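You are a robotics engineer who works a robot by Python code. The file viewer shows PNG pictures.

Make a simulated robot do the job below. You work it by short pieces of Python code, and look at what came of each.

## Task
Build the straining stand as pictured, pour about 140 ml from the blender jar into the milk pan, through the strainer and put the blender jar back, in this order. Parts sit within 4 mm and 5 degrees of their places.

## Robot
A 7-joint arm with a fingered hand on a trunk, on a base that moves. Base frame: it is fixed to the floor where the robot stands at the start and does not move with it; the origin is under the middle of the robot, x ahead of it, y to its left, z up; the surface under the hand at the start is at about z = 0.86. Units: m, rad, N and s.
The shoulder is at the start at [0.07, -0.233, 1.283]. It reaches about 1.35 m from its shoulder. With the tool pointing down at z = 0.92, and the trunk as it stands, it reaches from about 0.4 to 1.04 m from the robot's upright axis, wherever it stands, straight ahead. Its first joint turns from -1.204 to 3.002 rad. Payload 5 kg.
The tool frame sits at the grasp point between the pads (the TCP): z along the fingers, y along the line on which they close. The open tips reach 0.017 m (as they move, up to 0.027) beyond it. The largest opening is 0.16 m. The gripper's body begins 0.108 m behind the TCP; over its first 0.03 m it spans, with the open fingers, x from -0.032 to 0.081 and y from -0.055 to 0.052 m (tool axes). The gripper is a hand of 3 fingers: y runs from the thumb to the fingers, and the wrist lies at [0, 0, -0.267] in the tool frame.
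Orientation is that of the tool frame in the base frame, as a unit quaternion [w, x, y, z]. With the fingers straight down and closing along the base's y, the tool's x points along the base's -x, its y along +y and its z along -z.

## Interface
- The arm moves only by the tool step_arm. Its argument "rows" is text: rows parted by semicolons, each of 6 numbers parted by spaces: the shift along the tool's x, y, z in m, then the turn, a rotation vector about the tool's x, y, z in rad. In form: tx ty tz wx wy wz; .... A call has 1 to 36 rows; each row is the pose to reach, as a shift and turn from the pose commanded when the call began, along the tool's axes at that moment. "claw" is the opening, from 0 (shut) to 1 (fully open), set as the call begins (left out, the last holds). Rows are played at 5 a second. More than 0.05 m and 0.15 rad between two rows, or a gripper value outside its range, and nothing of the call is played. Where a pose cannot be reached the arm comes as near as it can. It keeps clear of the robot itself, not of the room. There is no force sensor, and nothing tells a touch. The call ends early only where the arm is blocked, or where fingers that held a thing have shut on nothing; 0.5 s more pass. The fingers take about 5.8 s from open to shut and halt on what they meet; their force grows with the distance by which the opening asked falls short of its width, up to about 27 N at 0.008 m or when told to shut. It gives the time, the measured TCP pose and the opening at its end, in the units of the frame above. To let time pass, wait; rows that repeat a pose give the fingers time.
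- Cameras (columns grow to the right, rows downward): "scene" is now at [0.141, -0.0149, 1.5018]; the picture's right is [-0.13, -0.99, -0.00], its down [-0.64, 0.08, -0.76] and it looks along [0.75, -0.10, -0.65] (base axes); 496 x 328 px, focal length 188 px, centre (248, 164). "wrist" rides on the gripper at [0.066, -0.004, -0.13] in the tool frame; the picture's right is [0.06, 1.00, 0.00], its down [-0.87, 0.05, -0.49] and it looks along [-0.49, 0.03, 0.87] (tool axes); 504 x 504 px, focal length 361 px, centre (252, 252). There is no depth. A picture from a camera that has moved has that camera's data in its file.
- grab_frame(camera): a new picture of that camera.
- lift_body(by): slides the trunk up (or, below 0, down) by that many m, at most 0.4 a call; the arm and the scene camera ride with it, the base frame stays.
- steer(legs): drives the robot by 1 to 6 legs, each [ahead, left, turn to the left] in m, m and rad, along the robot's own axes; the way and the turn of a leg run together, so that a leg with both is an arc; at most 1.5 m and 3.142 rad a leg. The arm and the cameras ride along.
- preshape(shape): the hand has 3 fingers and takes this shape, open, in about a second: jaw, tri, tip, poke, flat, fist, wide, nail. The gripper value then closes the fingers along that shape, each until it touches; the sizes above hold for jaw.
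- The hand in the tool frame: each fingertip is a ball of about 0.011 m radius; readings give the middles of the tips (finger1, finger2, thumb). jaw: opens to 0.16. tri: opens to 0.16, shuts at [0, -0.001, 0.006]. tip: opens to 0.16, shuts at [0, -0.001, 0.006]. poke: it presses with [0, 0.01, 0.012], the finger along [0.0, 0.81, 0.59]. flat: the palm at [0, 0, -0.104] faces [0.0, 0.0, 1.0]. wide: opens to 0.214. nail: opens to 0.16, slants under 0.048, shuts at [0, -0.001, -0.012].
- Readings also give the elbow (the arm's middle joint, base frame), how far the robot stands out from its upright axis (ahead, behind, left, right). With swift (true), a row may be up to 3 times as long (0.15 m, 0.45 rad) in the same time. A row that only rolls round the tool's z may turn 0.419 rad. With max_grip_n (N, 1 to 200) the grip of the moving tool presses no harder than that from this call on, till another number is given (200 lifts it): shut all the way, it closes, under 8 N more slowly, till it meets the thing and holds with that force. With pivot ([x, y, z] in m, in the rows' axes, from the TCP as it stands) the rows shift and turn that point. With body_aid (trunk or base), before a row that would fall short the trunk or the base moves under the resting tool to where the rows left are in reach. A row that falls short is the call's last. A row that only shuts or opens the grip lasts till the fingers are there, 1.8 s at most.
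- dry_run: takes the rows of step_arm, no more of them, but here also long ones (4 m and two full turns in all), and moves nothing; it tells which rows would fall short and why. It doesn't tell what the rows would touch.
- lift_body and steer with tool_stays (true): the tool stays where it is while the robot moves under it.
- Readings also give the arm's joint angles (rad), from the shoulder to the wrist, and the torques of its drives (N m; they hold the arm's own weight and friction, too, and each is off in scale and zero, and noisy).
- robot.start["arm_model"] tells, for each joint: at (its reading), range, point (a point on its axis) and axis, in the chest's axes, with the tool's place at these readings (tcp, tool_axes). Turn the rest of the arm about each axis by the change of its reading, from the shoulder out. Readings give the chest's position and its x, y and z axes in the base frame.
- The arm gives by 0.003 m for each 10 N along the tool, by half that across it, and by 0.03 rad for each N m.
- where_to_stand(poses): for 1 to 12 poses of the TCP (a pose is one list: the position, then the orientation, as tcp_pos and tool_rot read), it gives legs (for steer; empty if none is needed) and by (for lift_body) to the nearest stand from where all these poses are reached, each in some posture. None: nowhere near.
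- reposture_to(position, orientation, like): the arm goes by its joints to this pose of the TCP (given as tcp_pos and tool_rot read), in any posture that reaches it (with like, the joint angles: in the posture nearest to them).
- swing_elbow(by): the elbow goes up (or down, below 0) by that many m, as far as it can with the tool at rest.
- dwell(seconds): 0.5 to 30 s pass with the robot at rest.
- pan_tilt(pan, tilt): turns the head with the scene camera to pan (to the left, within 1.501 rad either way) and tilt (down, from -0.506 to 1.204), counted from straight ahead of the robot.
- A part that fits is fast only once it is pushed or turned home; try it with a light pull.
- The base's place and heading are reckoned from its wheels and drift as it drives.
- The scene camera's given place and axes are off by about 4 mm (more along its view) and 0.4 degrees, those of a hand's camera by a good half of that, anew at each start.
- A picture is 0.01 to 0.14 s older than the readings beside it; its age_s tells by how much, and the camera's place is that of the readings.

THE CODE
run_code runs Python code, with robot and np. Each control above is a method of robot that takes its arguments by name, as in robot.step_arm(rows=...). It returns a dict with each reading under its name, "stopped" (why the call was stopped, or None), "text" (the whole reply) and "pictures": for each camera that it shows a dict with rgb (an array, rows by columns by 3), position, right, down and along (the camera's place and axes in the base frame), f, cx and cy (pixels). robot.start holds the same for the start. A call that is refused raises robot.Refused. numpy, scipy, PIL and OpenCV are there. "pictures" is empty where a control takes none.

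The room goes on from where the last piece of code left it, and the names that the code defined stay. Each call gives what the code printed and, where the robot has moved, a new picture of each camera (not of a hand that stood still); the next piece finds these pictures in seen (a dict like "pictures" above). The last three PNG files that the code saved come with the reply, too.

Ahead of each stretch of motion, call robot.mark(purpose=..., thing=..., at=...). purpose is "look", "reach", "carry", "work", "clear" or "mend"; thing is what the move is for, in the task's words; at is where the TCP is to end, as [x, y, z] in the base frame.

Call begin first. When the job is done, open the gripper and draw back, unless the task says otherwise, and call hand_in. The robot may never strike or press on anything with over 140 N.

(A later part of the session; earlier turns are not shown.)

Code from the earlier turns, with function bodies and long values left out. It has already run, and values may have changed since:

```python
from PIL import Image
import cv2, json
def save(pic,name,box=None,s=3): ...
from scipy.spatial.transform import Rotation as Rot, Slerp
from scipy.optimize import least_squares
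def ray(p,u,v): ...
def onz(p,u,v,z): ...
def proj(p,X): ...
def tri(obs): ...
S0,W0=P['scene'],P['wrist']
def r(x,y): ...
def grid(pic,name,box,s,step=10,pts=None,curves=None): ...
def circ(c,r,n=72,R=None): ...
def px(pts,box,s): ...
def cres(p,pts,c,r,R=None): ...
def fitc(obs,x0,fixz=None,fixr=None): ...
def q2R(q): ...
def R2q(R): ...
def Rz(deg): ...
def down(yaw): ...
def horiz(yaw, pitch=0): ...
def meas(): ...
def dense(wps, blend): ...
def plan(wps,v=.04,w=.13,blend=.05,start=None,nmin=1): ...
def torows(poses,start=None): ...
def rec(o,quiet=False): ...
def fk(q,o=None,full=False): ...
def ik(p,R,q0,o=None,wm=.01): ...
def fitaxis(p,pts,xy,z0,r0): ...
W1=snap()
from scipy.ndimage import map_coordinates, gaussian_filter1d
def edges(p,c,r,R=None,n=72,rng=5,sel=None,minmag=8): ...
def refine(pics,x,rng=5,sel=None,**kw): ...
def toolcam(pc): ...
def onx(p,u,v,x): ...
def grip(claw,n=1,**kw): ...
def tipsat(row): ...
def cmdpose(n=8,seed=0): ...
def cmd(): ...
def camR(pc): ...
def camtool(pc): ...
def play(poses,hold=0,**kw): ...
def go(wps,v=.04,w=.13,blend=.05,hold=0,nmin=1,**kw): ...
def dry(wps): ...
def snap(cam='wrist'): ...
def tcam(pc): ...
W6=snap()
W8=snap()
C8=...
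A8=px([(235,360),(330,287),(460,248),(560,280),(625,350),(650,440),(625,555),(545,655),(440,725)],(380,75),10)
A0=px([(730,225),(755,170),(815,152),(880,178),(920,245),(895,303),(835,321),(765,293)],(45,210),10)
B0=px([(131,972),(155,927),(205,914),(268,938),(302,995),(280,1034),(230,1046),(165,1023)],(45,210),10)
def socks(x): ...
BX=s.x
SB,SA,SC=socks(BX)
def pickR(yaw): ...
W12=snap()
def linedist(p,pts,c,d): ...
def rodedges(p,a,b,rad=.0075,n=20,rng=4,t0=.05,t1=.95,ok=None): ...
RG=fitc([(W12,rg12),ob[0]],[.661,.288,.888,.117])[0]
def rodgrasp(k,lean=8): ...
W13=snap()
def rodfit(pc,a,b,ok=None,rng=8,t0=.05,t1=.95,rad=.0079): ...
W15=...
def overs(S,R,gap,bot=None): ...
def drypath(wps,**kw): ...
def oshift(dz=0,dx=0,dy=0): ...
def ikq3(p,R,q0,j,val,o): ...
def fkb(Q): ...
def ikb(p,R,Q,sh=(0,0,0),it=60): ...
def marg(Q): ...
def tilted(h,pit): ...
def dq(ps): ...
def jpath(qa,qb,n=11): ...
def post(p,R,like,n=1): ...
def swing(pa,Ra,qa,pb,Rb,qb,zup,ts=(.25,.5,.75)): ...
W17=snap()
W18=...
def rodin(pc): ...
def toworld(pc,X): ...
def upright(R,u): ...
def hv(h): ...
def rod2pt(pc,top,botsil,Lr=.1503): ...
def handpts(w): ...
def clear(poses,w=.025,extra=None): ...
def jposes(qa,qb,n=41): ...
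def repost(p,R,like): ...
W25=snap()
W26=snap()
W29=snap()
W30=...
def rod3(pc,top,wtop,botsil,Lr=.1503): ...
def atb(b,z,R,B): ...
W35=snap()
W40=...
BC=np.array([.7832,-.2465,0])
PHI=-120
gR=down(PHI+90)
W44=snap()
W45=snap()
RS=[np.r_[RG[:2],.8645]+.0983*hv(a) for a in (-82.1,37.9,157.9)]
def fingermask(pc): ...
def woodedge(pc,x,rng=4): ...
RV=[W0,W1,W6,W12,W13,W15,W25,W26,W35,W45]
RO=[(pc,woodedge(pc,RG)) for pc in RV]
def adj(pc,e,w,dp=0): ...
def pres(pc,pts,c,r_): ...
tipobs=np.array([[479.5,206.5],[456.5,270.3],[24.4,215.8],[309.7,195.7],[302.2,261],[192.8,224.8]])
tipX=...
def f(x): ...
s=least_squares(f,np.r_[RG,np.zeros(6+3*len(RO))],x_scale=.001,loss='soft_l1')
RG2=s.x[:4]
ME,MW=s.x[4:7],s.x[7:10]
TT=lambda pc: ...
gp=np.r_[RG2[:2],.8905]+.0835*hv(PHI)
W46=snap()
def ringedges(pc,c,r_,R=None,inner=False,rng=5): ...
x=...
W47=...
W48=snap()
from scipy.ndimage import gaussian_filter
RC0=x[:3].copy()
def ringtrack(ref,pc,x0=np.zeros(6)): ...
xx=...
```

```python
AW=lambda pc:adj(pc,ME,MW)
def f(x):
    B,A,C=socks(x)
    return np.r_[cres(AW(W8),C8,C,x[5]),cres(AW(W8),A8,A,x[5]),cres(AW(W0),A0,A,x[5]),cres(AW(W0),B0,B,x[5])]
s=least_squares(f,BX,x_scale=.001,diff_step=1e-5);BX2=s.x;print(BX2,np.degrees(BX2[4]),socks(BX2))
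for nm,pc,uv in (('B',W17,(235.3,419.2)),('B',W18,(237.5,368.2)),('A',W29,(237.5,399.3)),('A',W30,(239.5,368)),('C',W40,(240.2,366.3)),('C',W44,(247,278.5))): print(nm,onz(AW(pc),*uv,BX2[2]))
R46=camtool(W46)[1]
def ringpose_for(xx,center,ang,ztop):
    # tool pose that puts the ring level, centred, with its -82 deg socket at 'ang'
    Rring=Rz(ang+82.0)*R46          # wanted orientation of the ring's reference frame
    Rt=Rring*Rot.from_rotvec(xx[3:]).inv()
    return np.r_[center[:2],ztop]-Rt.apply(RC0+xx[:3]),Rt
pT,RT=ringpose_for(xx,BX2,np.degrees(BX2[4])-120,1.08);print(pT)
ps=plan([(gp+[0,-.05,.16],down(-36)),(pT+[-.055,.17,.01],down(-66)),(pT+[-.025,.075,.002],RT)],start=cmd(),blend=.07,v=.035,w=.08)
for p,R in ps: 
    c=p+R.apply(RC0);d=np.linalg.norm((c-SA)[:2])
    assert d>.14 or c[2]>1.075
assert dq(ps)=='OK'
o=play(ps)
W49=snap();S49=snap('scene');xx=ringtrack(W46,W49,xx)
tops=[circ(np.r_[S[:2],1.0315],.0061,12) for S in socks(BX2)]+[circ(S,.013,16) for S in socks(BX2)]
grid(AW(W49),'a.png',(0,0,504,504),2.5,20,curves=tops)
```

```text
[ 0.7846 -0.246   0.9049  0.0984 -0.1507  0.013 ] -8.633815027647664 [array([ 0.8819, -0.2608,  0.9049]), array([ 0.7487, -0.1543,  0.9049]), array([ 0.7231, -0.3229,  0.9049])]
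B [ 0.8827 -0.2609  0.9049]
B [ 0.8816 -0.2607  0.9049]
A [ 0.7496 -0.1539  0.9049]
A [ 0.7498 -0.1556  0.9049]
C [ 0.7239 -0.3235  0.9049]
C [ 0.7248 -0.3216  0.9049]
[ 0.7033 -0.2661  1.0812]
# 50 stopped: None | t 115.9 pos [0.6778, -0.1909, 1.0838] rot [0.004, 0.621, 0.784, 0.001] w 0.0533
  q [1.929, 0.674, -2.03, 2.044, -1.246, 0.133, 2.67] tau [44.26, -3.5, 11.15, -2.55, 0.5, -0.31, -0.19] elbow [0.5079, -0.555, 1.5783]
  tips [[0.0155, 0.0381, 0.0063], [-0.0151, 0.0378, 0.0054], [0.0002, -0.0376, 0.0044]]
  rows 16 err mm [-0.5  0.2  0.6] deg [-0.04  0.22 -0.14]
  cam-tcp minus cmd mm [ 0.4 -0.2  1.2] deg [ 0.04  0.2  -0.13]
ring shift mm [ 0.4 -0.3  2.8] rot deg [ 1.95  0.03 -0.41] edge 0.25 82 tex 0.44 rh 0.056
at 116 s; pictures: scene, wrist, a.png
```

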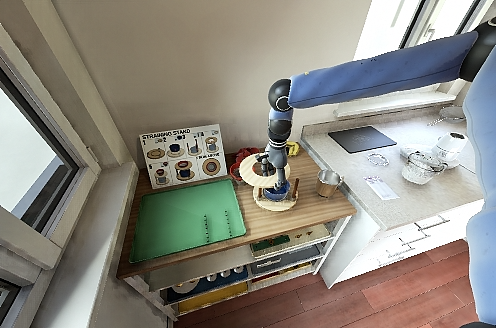

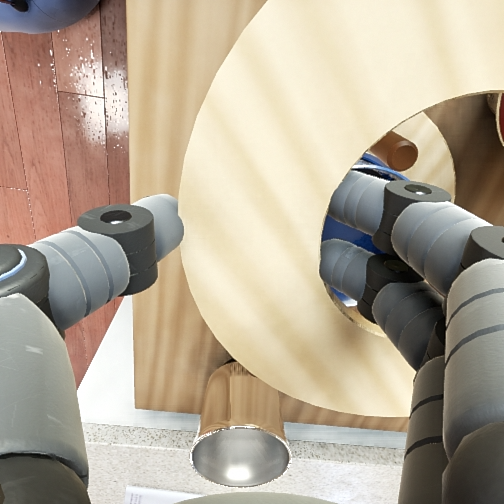

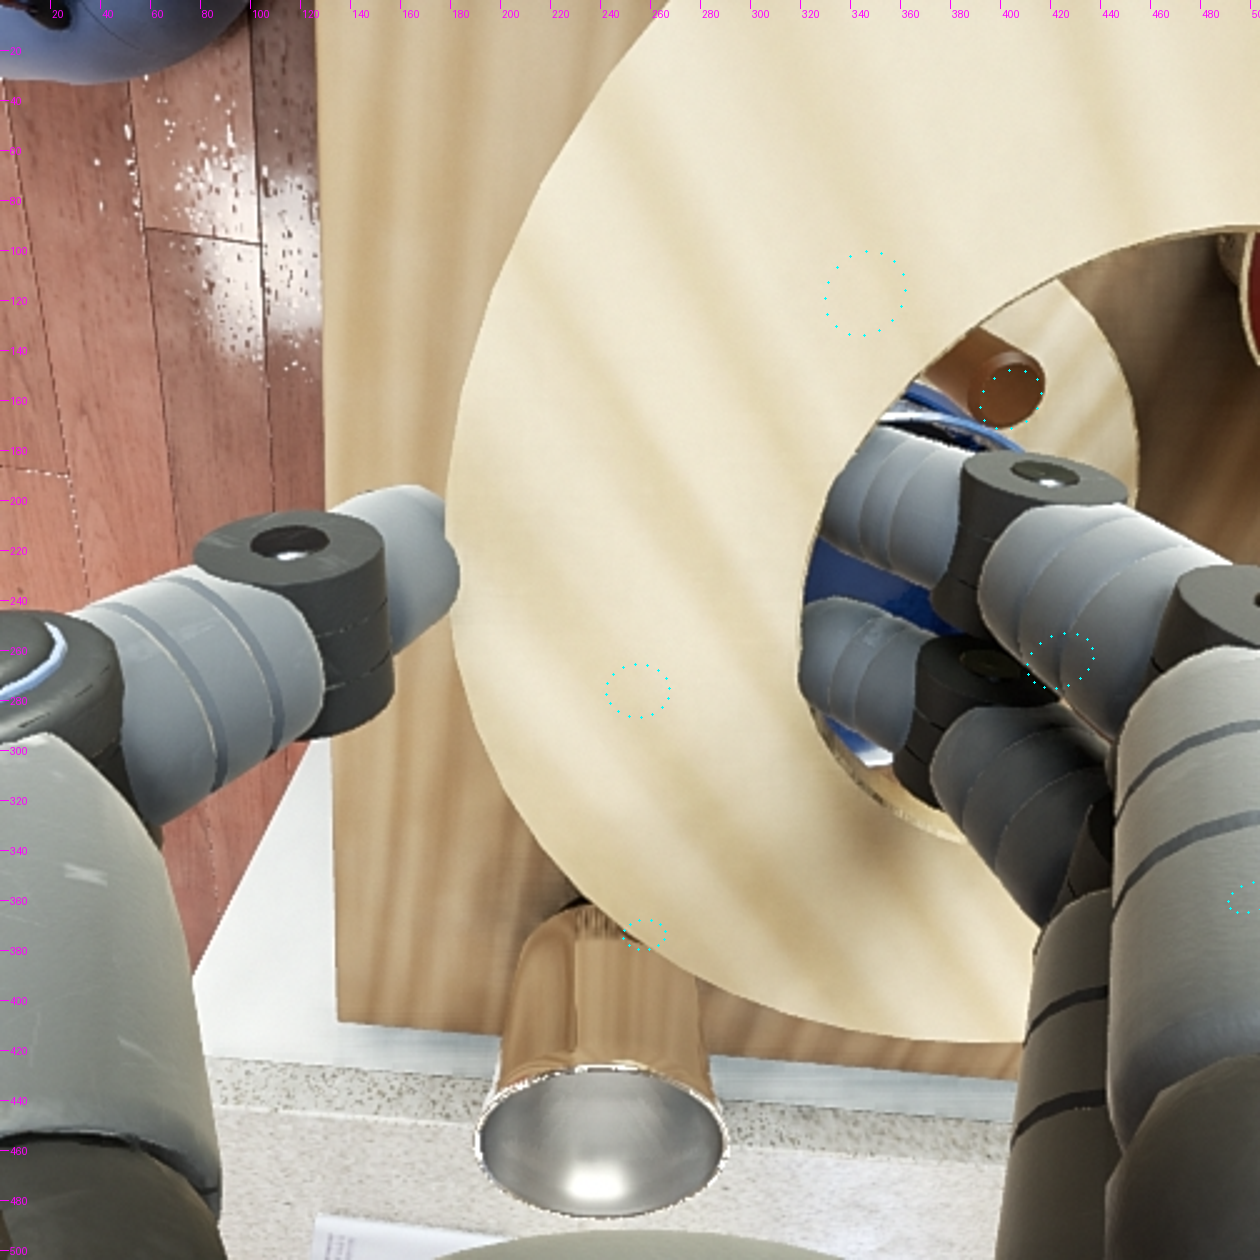

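```python
def edge_off(pc,c,r_,angs,rng=9):
    T=TT(pc);out=[];im=pc['rgb'].astype(float);s=np.arange(-rng,rng+.01,.1)
    for a in angs:
        acc=[]
        for da in np.linspace(-2,2,9):
            t=np.radians(a+da);q=proj(T,c+r_*np.array([np.cos(t),np.sin(t),0]));q2=proj(T,c+r_*np.array([np.cos(t+.01),np.sin(t+.01),0]));d=q2-q;n=np.array([d[1],-d[0]])/np.linalg.norm(d)
            xy=q+s[:,None]*n;pr=np.stack([map_coordinates(im[...,k],[xy[:,1]-.5,xy[:,0]-.5],order=1) for k in range(3)],1)
            g=np.linalg.norm(gaussian_filter1d(pr,8,axis=0,order=1),axis=1);acc.append(s[np.argmax(g)])
        out.append(np.median(acc))
    return np.array(out)
ao=np.arange(-188,-44,10);ai=np.array([-120,-60,-50,-40,-30,-20,-10,0])
for pc in (W46,W47,W48,W49): print(np.round(edge_off(pc,RC0,.1133,ao),1),np.round(edge_off(pc,RC0,.056,ai),1))
def side(pics,box,s):
    ims=[Image.fromarray(p['rgb']).crop(box).resize(((box[2]-box[0])*s,(box[3]-box[1])*s),Image.BICUBIC) for p in pics]
    W_=Image.new('RGB',(sum(i.width for i in ims),ims[0].height));x=0
    for i in ims: W_.paste(i,(x,0));x+=i.width
    return W_
side([W47,W48,W49],(310,80,504,350),3).save('a.png')
p,R=camtool(W49);Rr=(R*Rot.from_rotvec(xx[3:]));c=p+R.apply(RC0+xx[:3])
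grid(S49,'b.png',(225,140,315,220),12,10,curves=[circ(c,.1133,72,Rr.as_matrix())])
grid(W49,'c.png',(175,350,305,500),8,10)
```

```text
[-0.1 -0.  -0.   0.1 -0.  -0.1  0.1 -0.  -0.1  0.1 -0.2 -0.2  0.2 -0.1 -0.5] [ 1.3  0.9  0.5  0.3 -0.  -0.6 -1.2 -9. ]
[-6.7  0.4  0.6  1.   1.1  1.2  1.6  1.7  1.8  2.2 -1.2  2.2  2.5  2.1  1.6] [-2.3  2.   1.5  1.5  0.9  0.1 -0.6 -9. ]
[-3.6 -3.6 -2.8 -1.8 -1.2 -0.4  0.4  0.8  1.1  1.6 -0.9  1.6  1.8  1.6  1.5] [-3.2  1.9  1.7  1.7  1.4  0.8  0.2 -9. ]
[-4.  -4.1 -3.4 -2.2 -1.4 -1.   0.3  0.6  0.9  1.3 -1.   1.5  1.6  1.4  1.3] [ 1.8 -1.6  2.5  3.6  3.3  3.2  3.1 -9. ]
at 116 s; pictures: a.png, b.png, c.png
```

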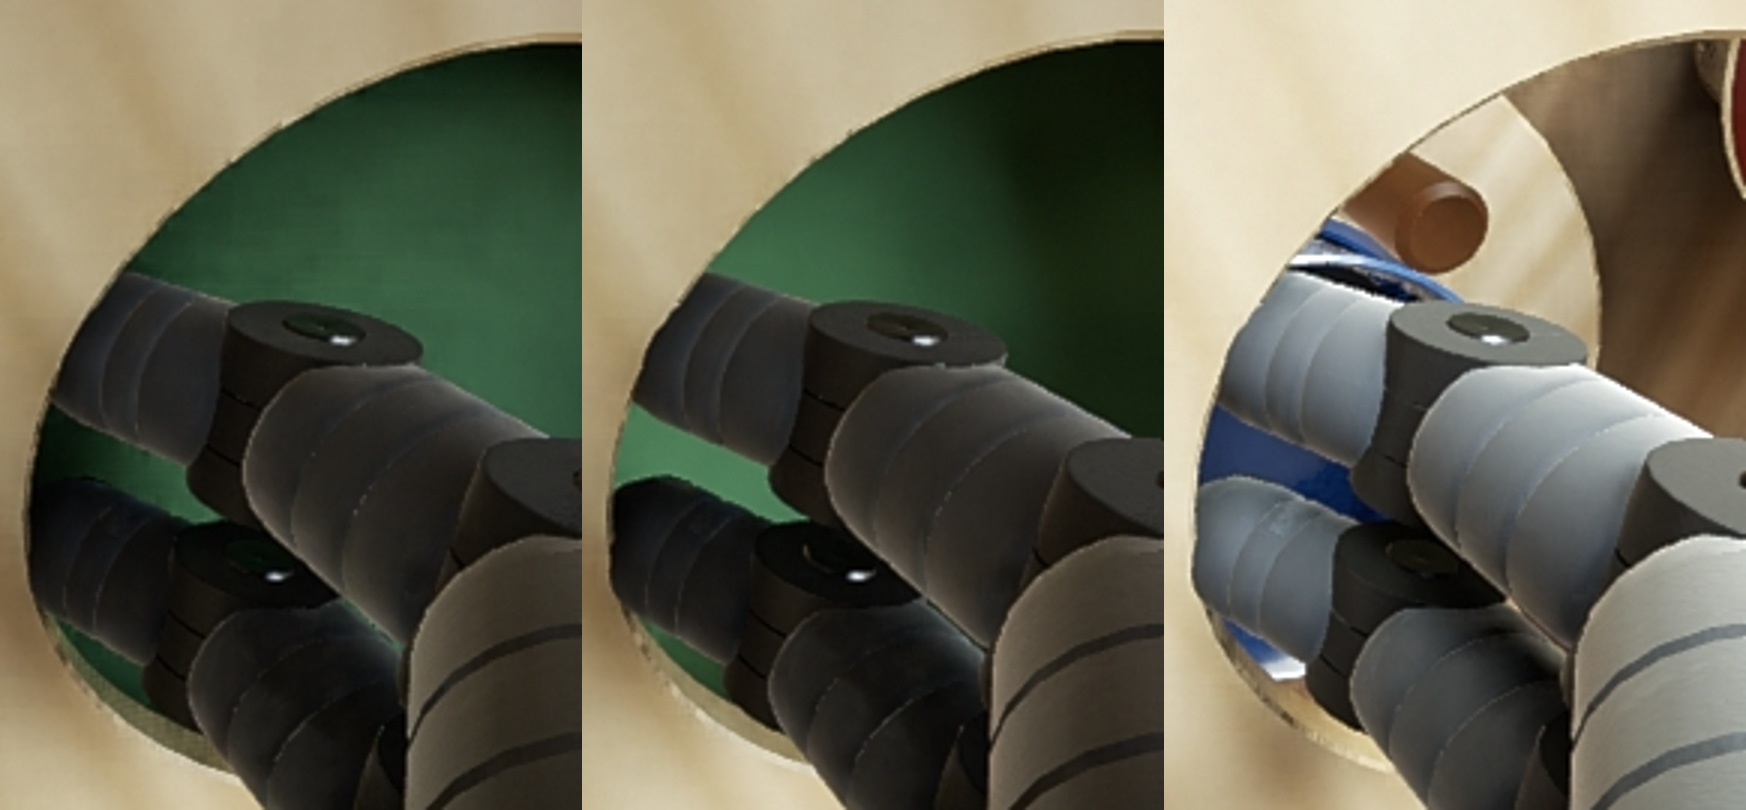

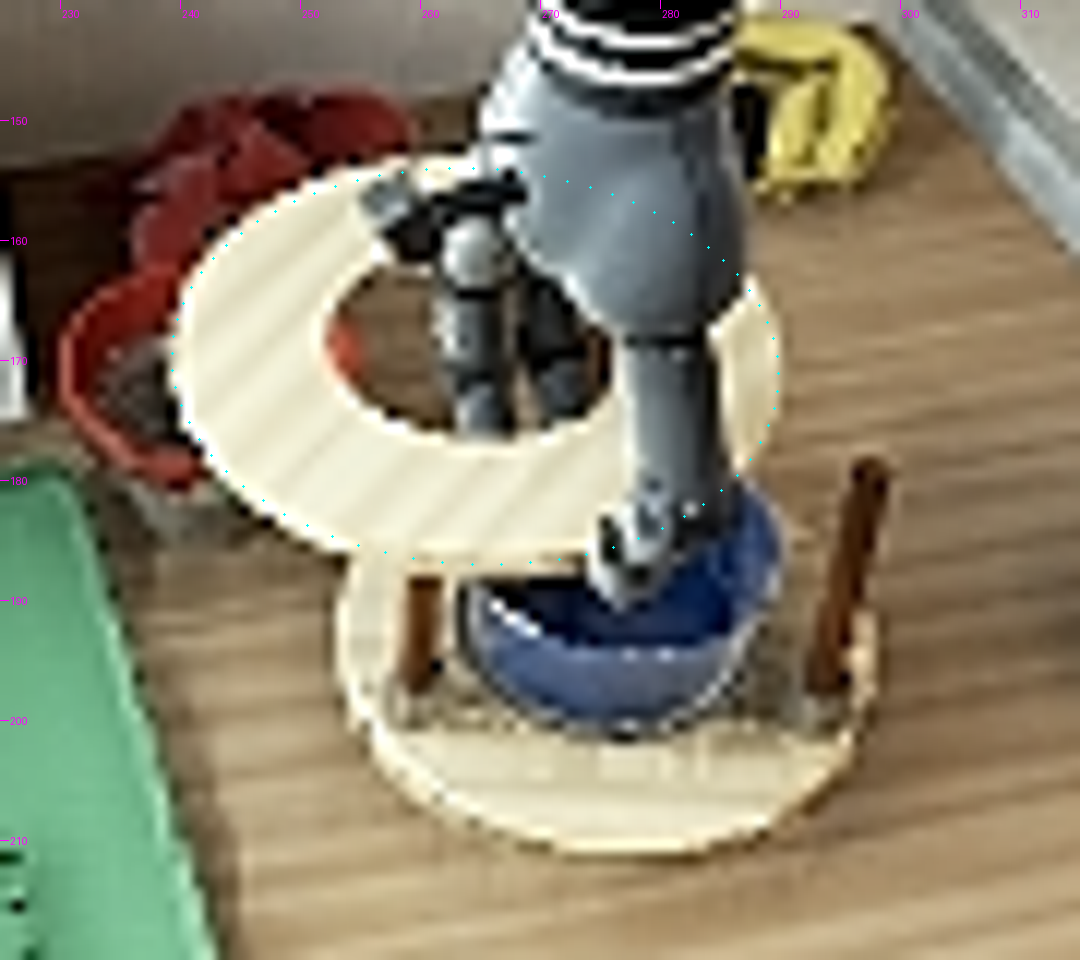

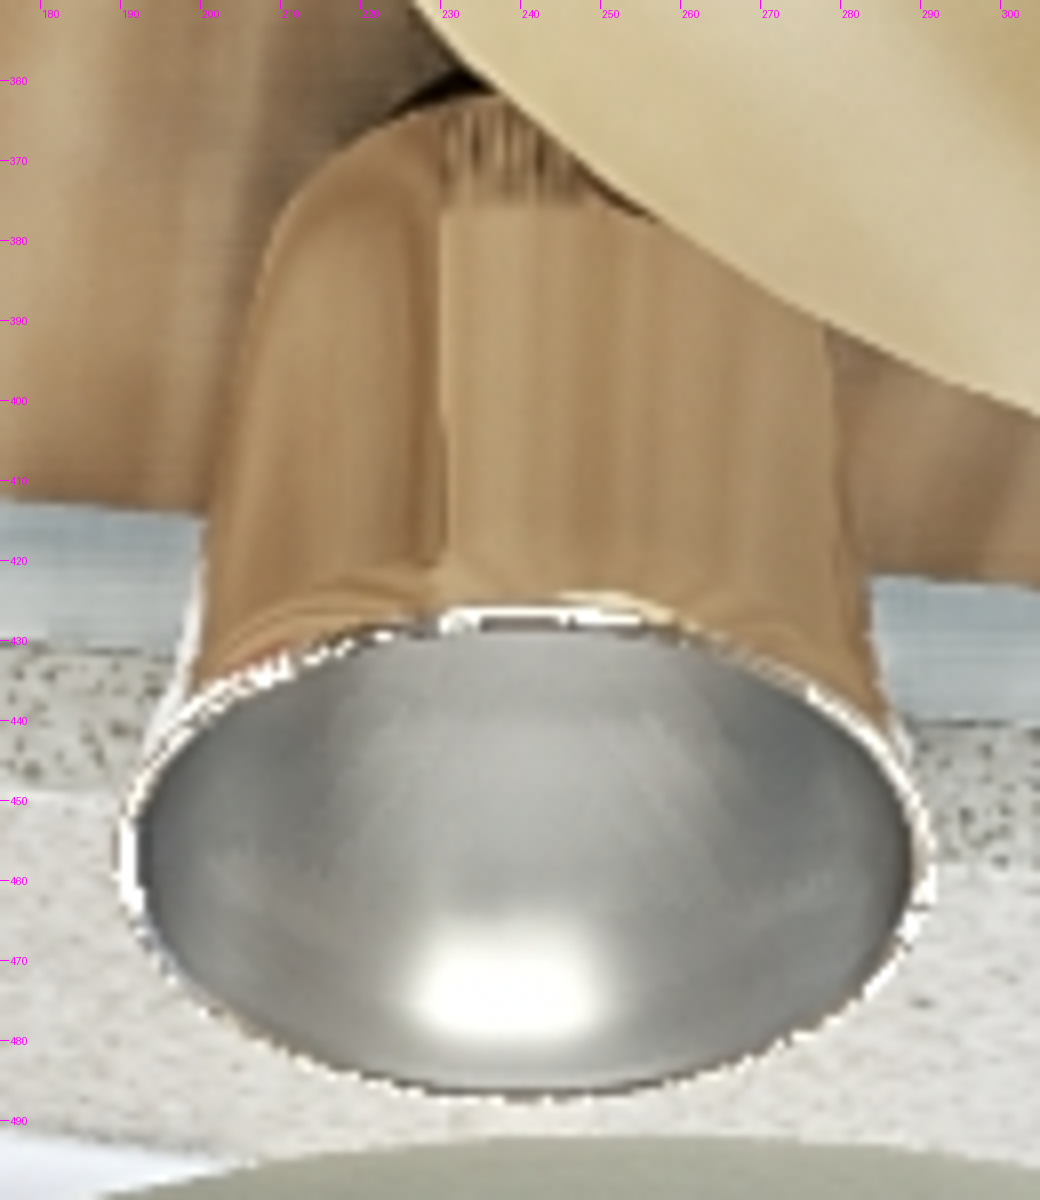

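```python
xx=np.r_[-.0003,-.0008,.0017,np.radians([.75,.5,-.05])]
CEN=np.array([.7848,-.2456]);ANG=np.degrees(BX2[4])-120
rp=lambda z:ringpose_for(xx,CEN,ANG,z)
o=go([rp(1.078),rp(1.063)],v=.025,blend=.012)
W50=snap();S50=snap('scene');print(np.round(edge_off(W50,RC0,.1133,ao),1))
grid(AW(W50),'a.png',(0,0,504,504),2.5,20,curves=tops+[circ([.7858,-.2472,.938],.069),circ(np.r_[CEN,.88],.119)])
grid(S50,'b.png',(235,140,325,220),12,10)
```

```text
# 51 stopped: None | t 117.5 pos [0.7036, -0.2652, 1.0657] rot [0.008, 0.621, 0.783, 0.003] w 0.0534
  q [1.929, 0.771, -2.084, 1.984, -1.236, 0.108, 2.508] tau [43.81, -6.62, 11.81, -1.44, 0.47, -0.3, -0.08] elbow [0.4726, -0.6038, 1.5629]
  tips [[0.0155, 0.0381, 0.0063], [-0.0151, 0.0378, 0.0054], [0.0002, -0.0376, 0.0044]]
  rows 6 err mm [0.1 0.4 1.4] deg [-0.12 -0.11 -0.2 ]
  cam-tcp minus cmd mm [ 1.5 -0.3  2.1] deg [-0.09 -0.11 -0.16]
[-2.3 -4.   3.2 -2.1  7.  -0.6  0.3  0.9  1.2  1.5 -0.7  1.6  1.9  3.6  1.6]
at 117 s; pictures: scene, wrist, a.png, b.png
```

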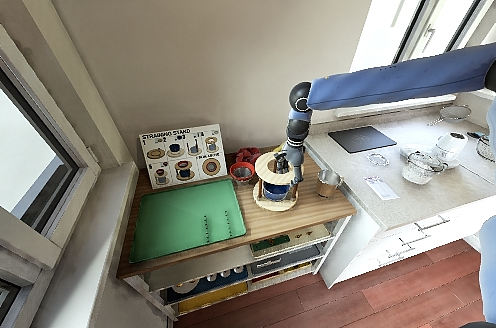

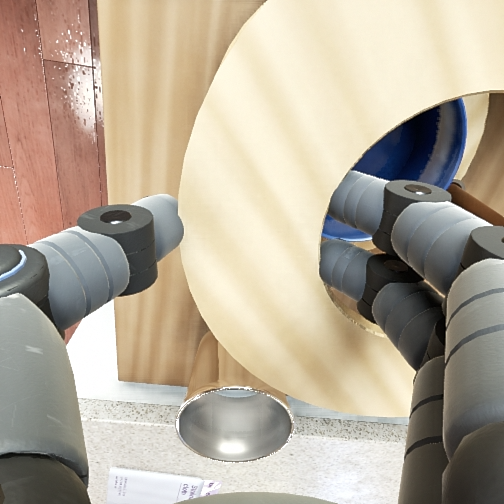

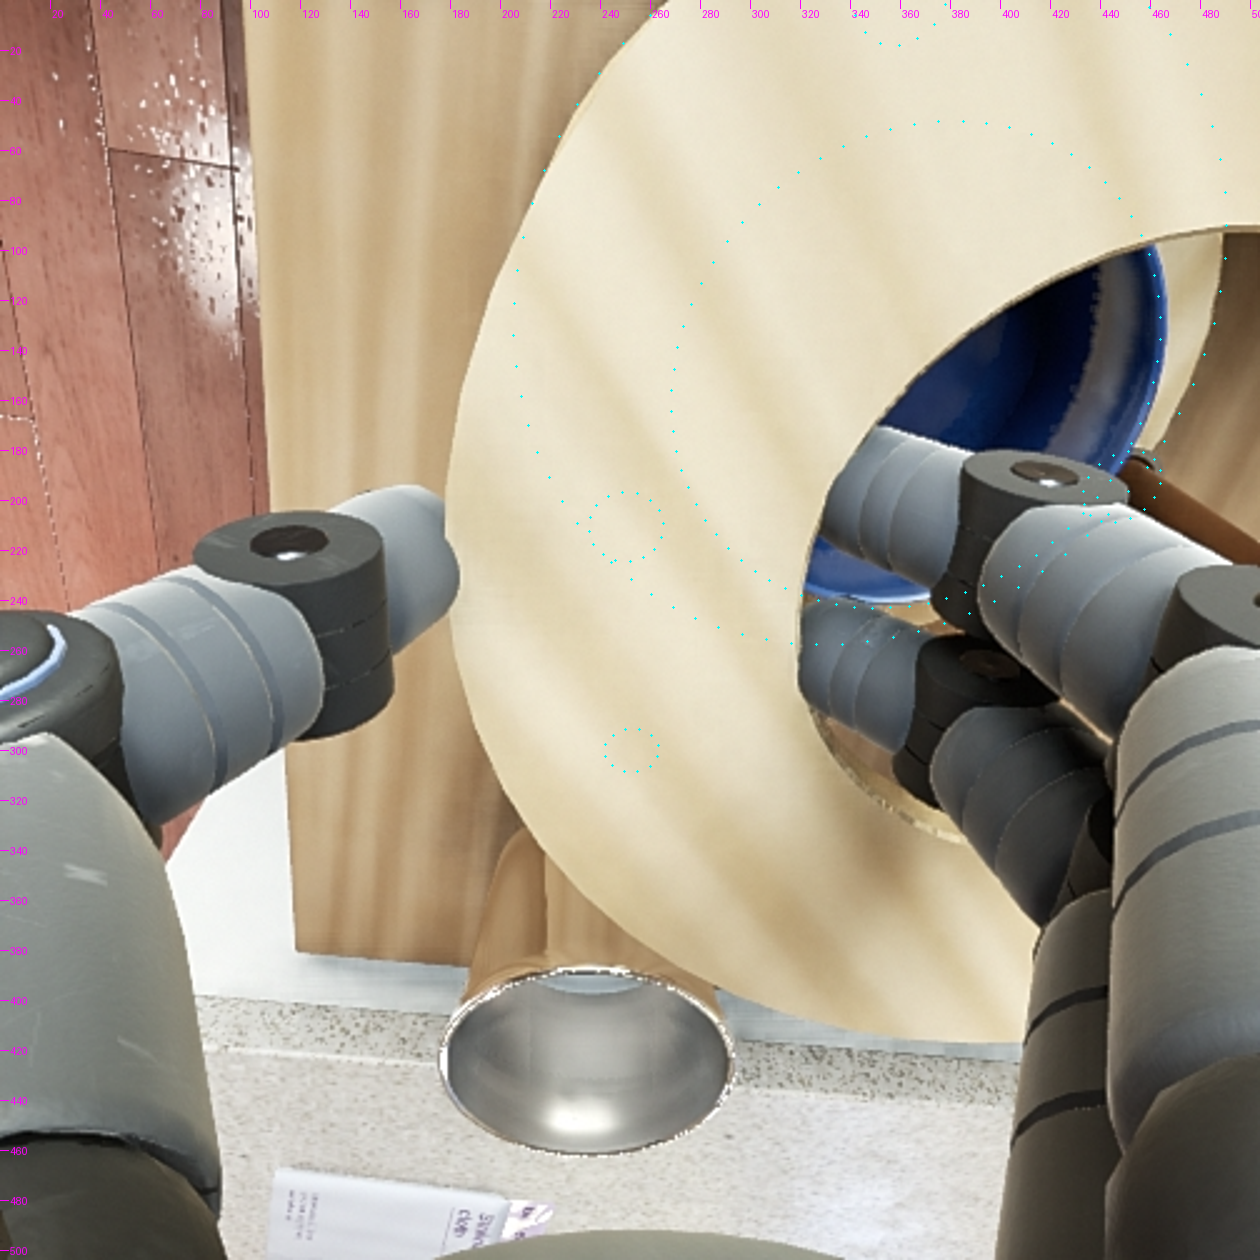

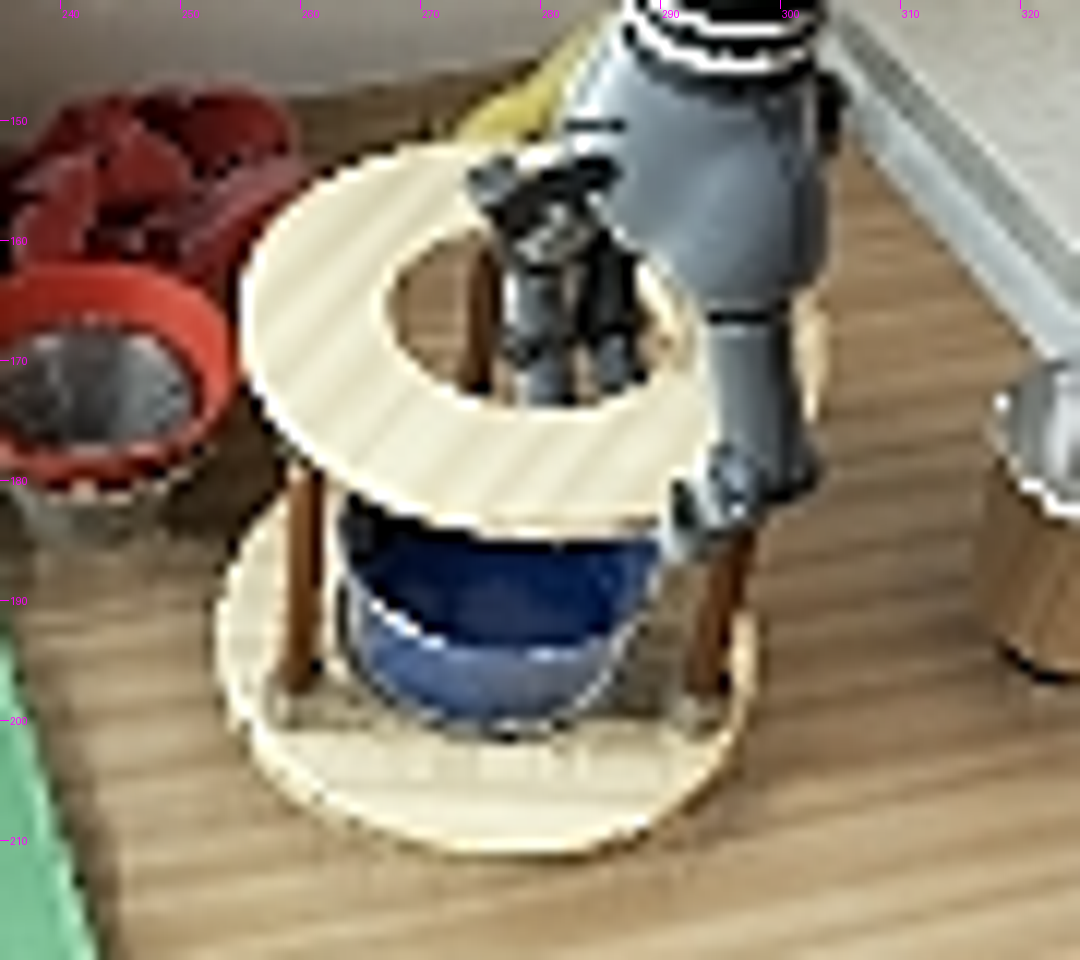

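```python
CEN=np.array([.7846,-.2450]);ANG+=.15
robot.mark(purpose='work',thing='top ring',at=list(rp(1.041)[0]))
o=go([rp(1.049)],v=.004)
W51=snap();print(np.round(edge_off(W51,RC0,.1133,ao,5),1),np.round(edge_off(W51,RC0,.056,ai,5),1),np.round(edge_off(W50,RC0,.056,ai,5),1))
side([W50,W51],(170,0,504,430),2).save('a.png')
```

```text
# 52 stopped: None | t 119.0 pos [0.7038, -0.2666, 1.0489] rot [0.008, 0.621, 0.783, 0.003] w 0.0534
  q [1.904, 0.77, -2.086, 1.981, -1.223, 0.087, 2.508] tau [43.61, -6.9, 12.67, -0.08, 0.5, -0.19, -0.06] elbow [0.4802, -0.6009, 1.5564]
  tips [[0.0155, 0.0381, 0.0063], [-0.0151, 0.0378, 0.0054], [0.0002, -0.0376, 0.0044]]
  rows 6 err mm [ 0.5 -1.4 -1.4] deg [-0.12 -0.11 -0.35]
  cam-tcp minus cmd mm [ 1.1 -0.4 -0.2] deg [-0.07 -0.15 -0.23]
[ 0.2 -3.9 -3.3 -2.3 -1.3 -0.6  0.3  0.9  1.2  1.5 -0.7  1.6  1.8  3.3  1.6] [ 2.   2.3  2.7  2.4  1.5  3.1  3.1 -5. ] [ 2.   2.2  2.6  2.2  1.5  2.8  3.1 -5. ]
at 119 s; pictures: scene, wrist, a.png
```

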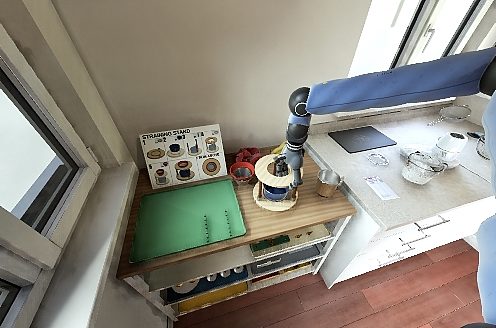

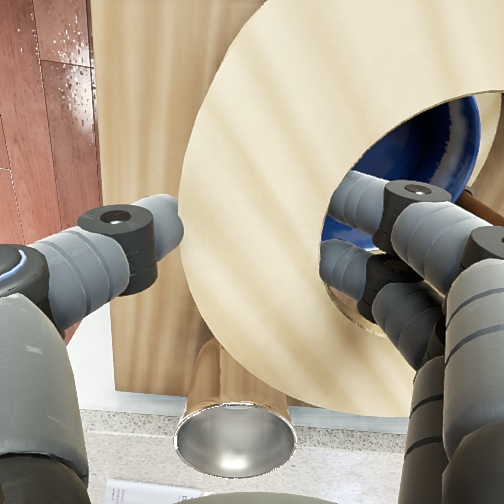

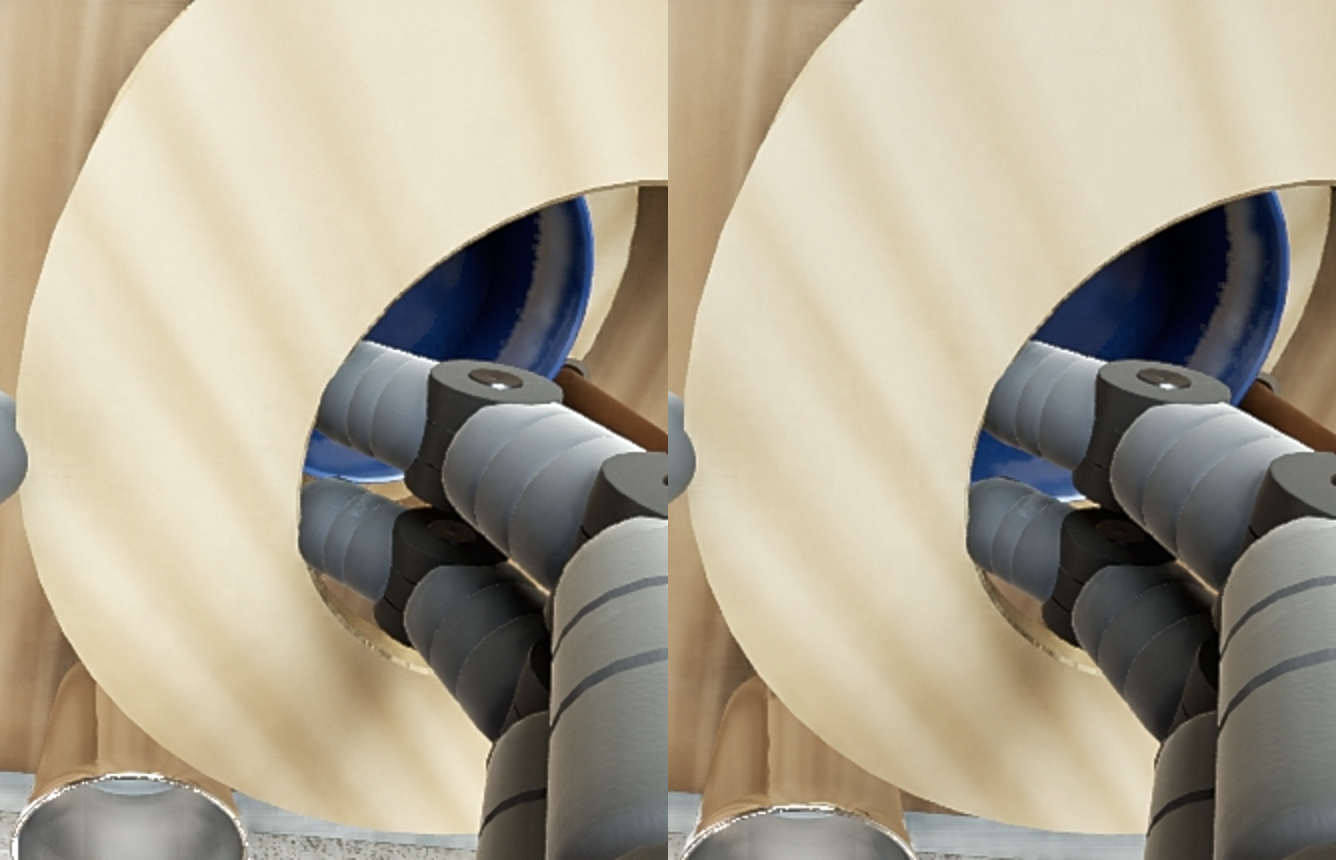

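```python
o=go([rp(1.0385)],v=.004)
W52=snap();S52=snap('scene');print(np.round(edge_off(W52,RC0,.1133,ao,6),1),np.round(edge_off(W52,RC0,.056,ai,5),1))
side([W51,W52],(170,0,504,430),2).save('a.png')
grid(S52,'b.png',(235,140,325,220),12,10)
```

```text
# 53 stopped: None | t 120.1 pos [0.7034, -0.2656, 1.0393] rot [0.009, 0.621, 0.784, 0.004] w 0.0534
  q [1.89, 0.771, -2.087, 1.979, -1.215, 0.072, 2.506] tau [41.45, -6.07, 11.22, -0.41, 0.5, -0.3, -0.33] elbow [0.4783, -0.6021, 1.5505]
  tips [[0.0155, 0.0381, 0.0063], [-0.0151, 0.0378, 0.0054], [0.0002, -0.0376, 0.0044]]
  rows 5 err mm [ 0.1 -0.4 -0.5] deg [-0.11 -0.27 -0.27]
  cam-tcp minus cmd mm [-0.1 -1.4  0.7] deg [-0.04 -0.21 -0.4 ]
[-3.6 -3.7 -2.8 -1.9 -1.2 -0.5  0.3  1.   1.2  1.5 -0.7  1.7  1.9  3.4  1.6] [ 2.1  2.2  1.9  2.1  1.3  2.7  2.9 -5. ]
at 120 s; pictures: scene, wrist, a.png, b.png
```

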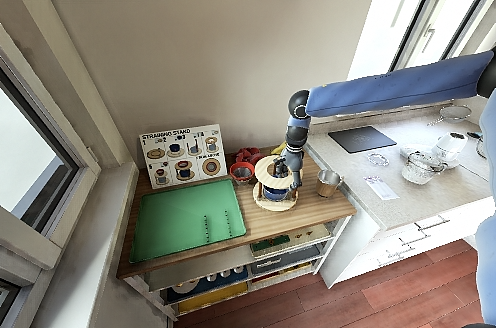

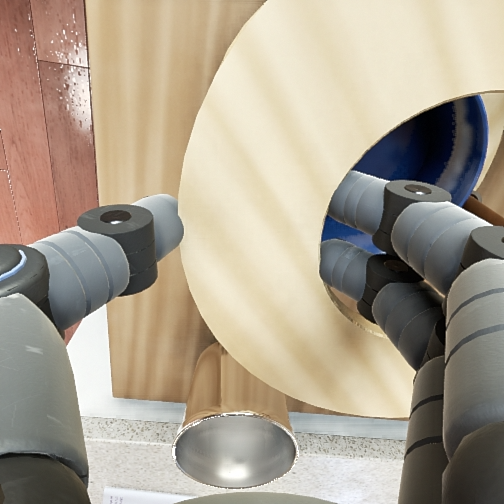

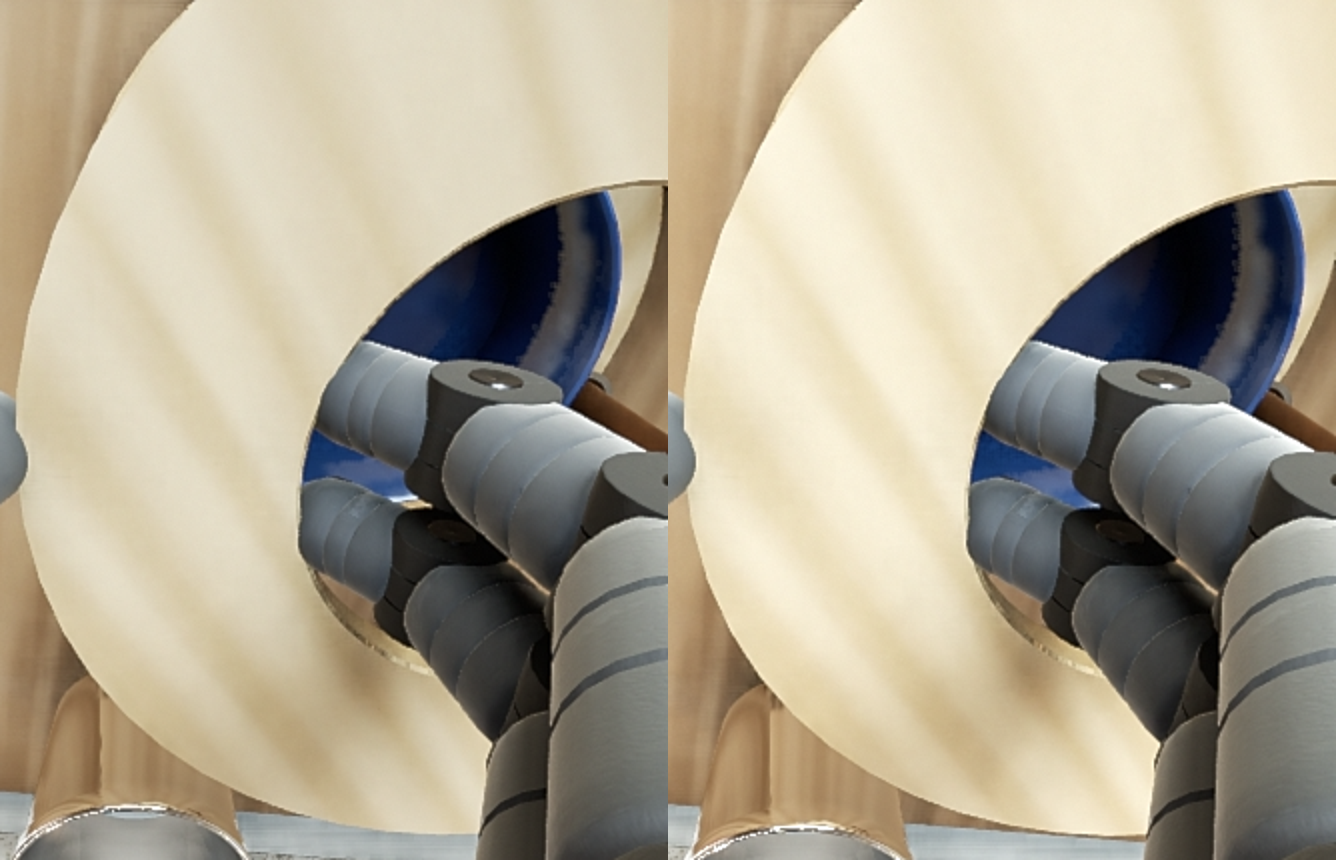

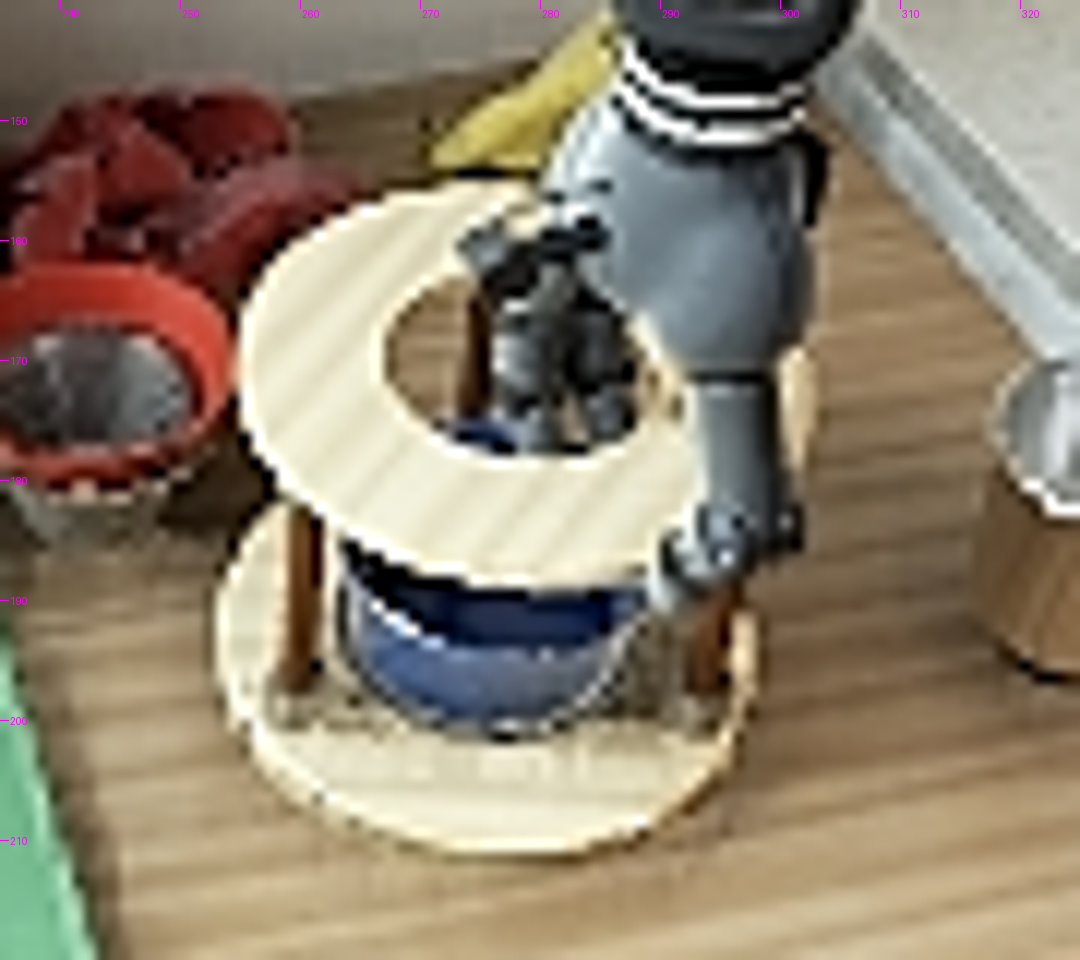

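```python
o=go([rp(1.0355)],v=.004)
W53=snap();print(np.round(edge_off(W53,RC0,.1133,ao,6),1),np.round(edge_off(W53,RC0,.056,ai,5),1))
```

```text
# 54 stopped: None | t 120.8 pos [0.7039, -0.2655, 1.0391] rot [0.01, 0.621, 0.784, 0.005] w 0.0532
  q [1.888, 0.771, -2.087, 1.979, -1.213, 0.068, 2.506] tau [37.98, -7.07, 9.43, 0.03, 0.55, -0.32, -0.19] elbow [0.48, -0.6006, 1.5472]
  tips [[0.0152, 0.0364, 0.0066], [-0.0151, 0.0378, 0.0054], [0.0002, -0.0376, 0.0044]]
  rows 3 err mm [ 0.6 -0.3  2.3] deg [-0.09 -0.43 -0.27]
  cam-tcp minus cmd mm [-0.3 -0.9  3.5] deg [-0.03 -0.42 -0.29]
[-2.3 -1.4 -1.3 -0.3  0.1  0.6  1.2  1.5  1.8  2.1 -0.3  2.2  2.4  4.6  1.6] [ 2.5  2.   1.6  1.7  0.9  2.5  2.7 -5. ]
at 121 s; pictures: scene, wrist
```

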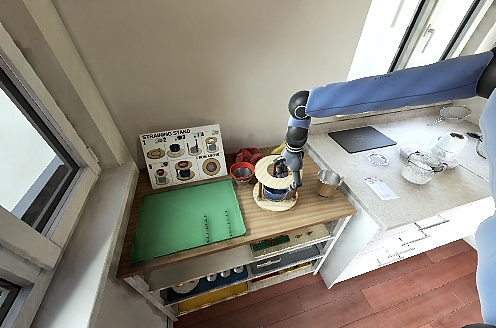

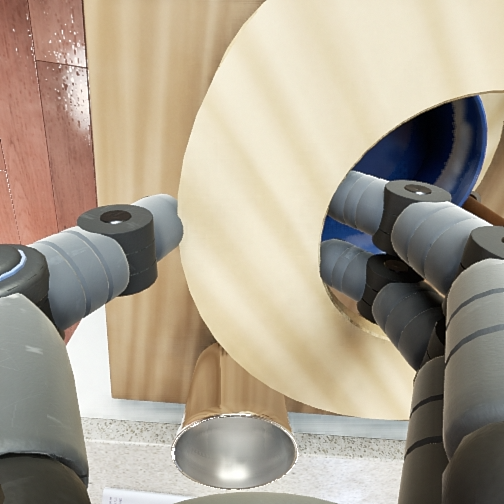

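```python
cp,cR=cmd()
robot.mark(purpose='clear',thing='top ring',at=list(cp+[0,0,.06]))
o=play([(cp+[0,0,.002],cR)],hold=3,claw=.078/.16)
W54=snap()
o=go([(cp+[0,0,.04],cR)],v=.02)
W55=snap()
SP=np.array([.9042,-.084]);SR=down(-88)
robot.mark(purpose='reach',thing='strainer',at=[*SP,.947])
ps=plan([([.76,-.21,1.11],down(-80)),([*SP,1.09],SR),([*SP,1.07],SR)],start=cmd(),v=.026,blend=.04);assert dq(ps)=='OK'
o=play(ps,claw=1)
W56=snap();S56=snap('scene')
print(refine([AW(W56)],[*SP,.953,.0684],rng=8,fixr=.0684)[:2])
grid(AW(W55),'a.png',(0,0,504,504),2,20,curves=[circ(np.r_[CEN,1.039],.1133),circ(np.r_[CEN,1.039],.056)])
grid(AW(W56),'b.png',(0,0,504,504),2,20,curves=[circ(np.r_[CEN,1.039],.1133),circ(np.r_[CEN,1.039],.056)])
```

```text
# 55 stopped: None | t 122.0 pos [0.7023, -0.2666, 1.0391] rot [0.005, 0.617, 0.787, 0.004] w 0.077
  q [1.885, 0.77, -2.087, 1.974, -1.213, 0.077, 2.492] tau [42.19, -6.56, 11.51, -1.26, 0.4, -0.05, -0.08] elbow [0.4812, -0.601, 1.547]
  tips [[0.0153, 0.0489, 0.0067], [-0.0155, 0.0492, 0.0058], [0.0001, -0.0514, 0.0052]]
  rows 4 err mm [-1.  -1.4  0.3] deg [0.17 0.09 0.3 ]
  cam-tcp minus cmd mm [ 1.5 -1.1  0.8] deg [0.02 0.09 0.33]
# 56 stopped: None | t 123.2 pos [0.7022, -0.2673, 1.0765] rot [0.005, 0.618, 0.786, 0.004] w 0.0771
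  q [1.939, 0.778, -2.073, 1.986, -1.246, 0.124, 2.498] tau [42.06, -6.91, 10.87, -0.16, 0.43, -0.02, -0.1] elbow [0.4703, -0.6051, 1.5695]
  tips [[0.0153, 0.0489, 0.0067], [-0.0155, 0.0492, 0.0058], [0.0001, -0.0514, 0.0052]]
  rows 4 err mm [-1.1 -2.1 -0.3] deg [0.18 0.09 0.14]
  cam-tcp minus cmd mm [ 0.7 -2.9  0.1] deg [0.19 0.07 0.23]
# 57 stopped: None | t 126.3 pos [0.9036, -0.0824, 1.07] rot [0.001, 0.696, 0.718, -0.001] w 0.1586
  q [1.812, 0.314, -2.018, 1.36, -1.255, 0.293, 2.58] tau [55.03, -0.49, 11.07, -3.17, 0.53, -0.06, -0.15] elbow [0.6039, -0.3747, 1.5472]
  tips [[0.0148, 0.0904, 0.0072], [-0.0145, 0.0906, 0.0057], [0.0001, -0.0915, 0.005]]
  rows 13 err mm [-0.6  1.6  0. ] deg [-0.16 -0.   -0.22]
  cam-tcp minus cmd mm [-0.9  0.1  1.2] deg [-0.08 -0.13 -0.11]
(array([ 0.9055, -0.0876,  0.9472,  0.0684]), np.float64(0.54))
at 126 s; pictures: scene, wrist, a.png, b.png
```

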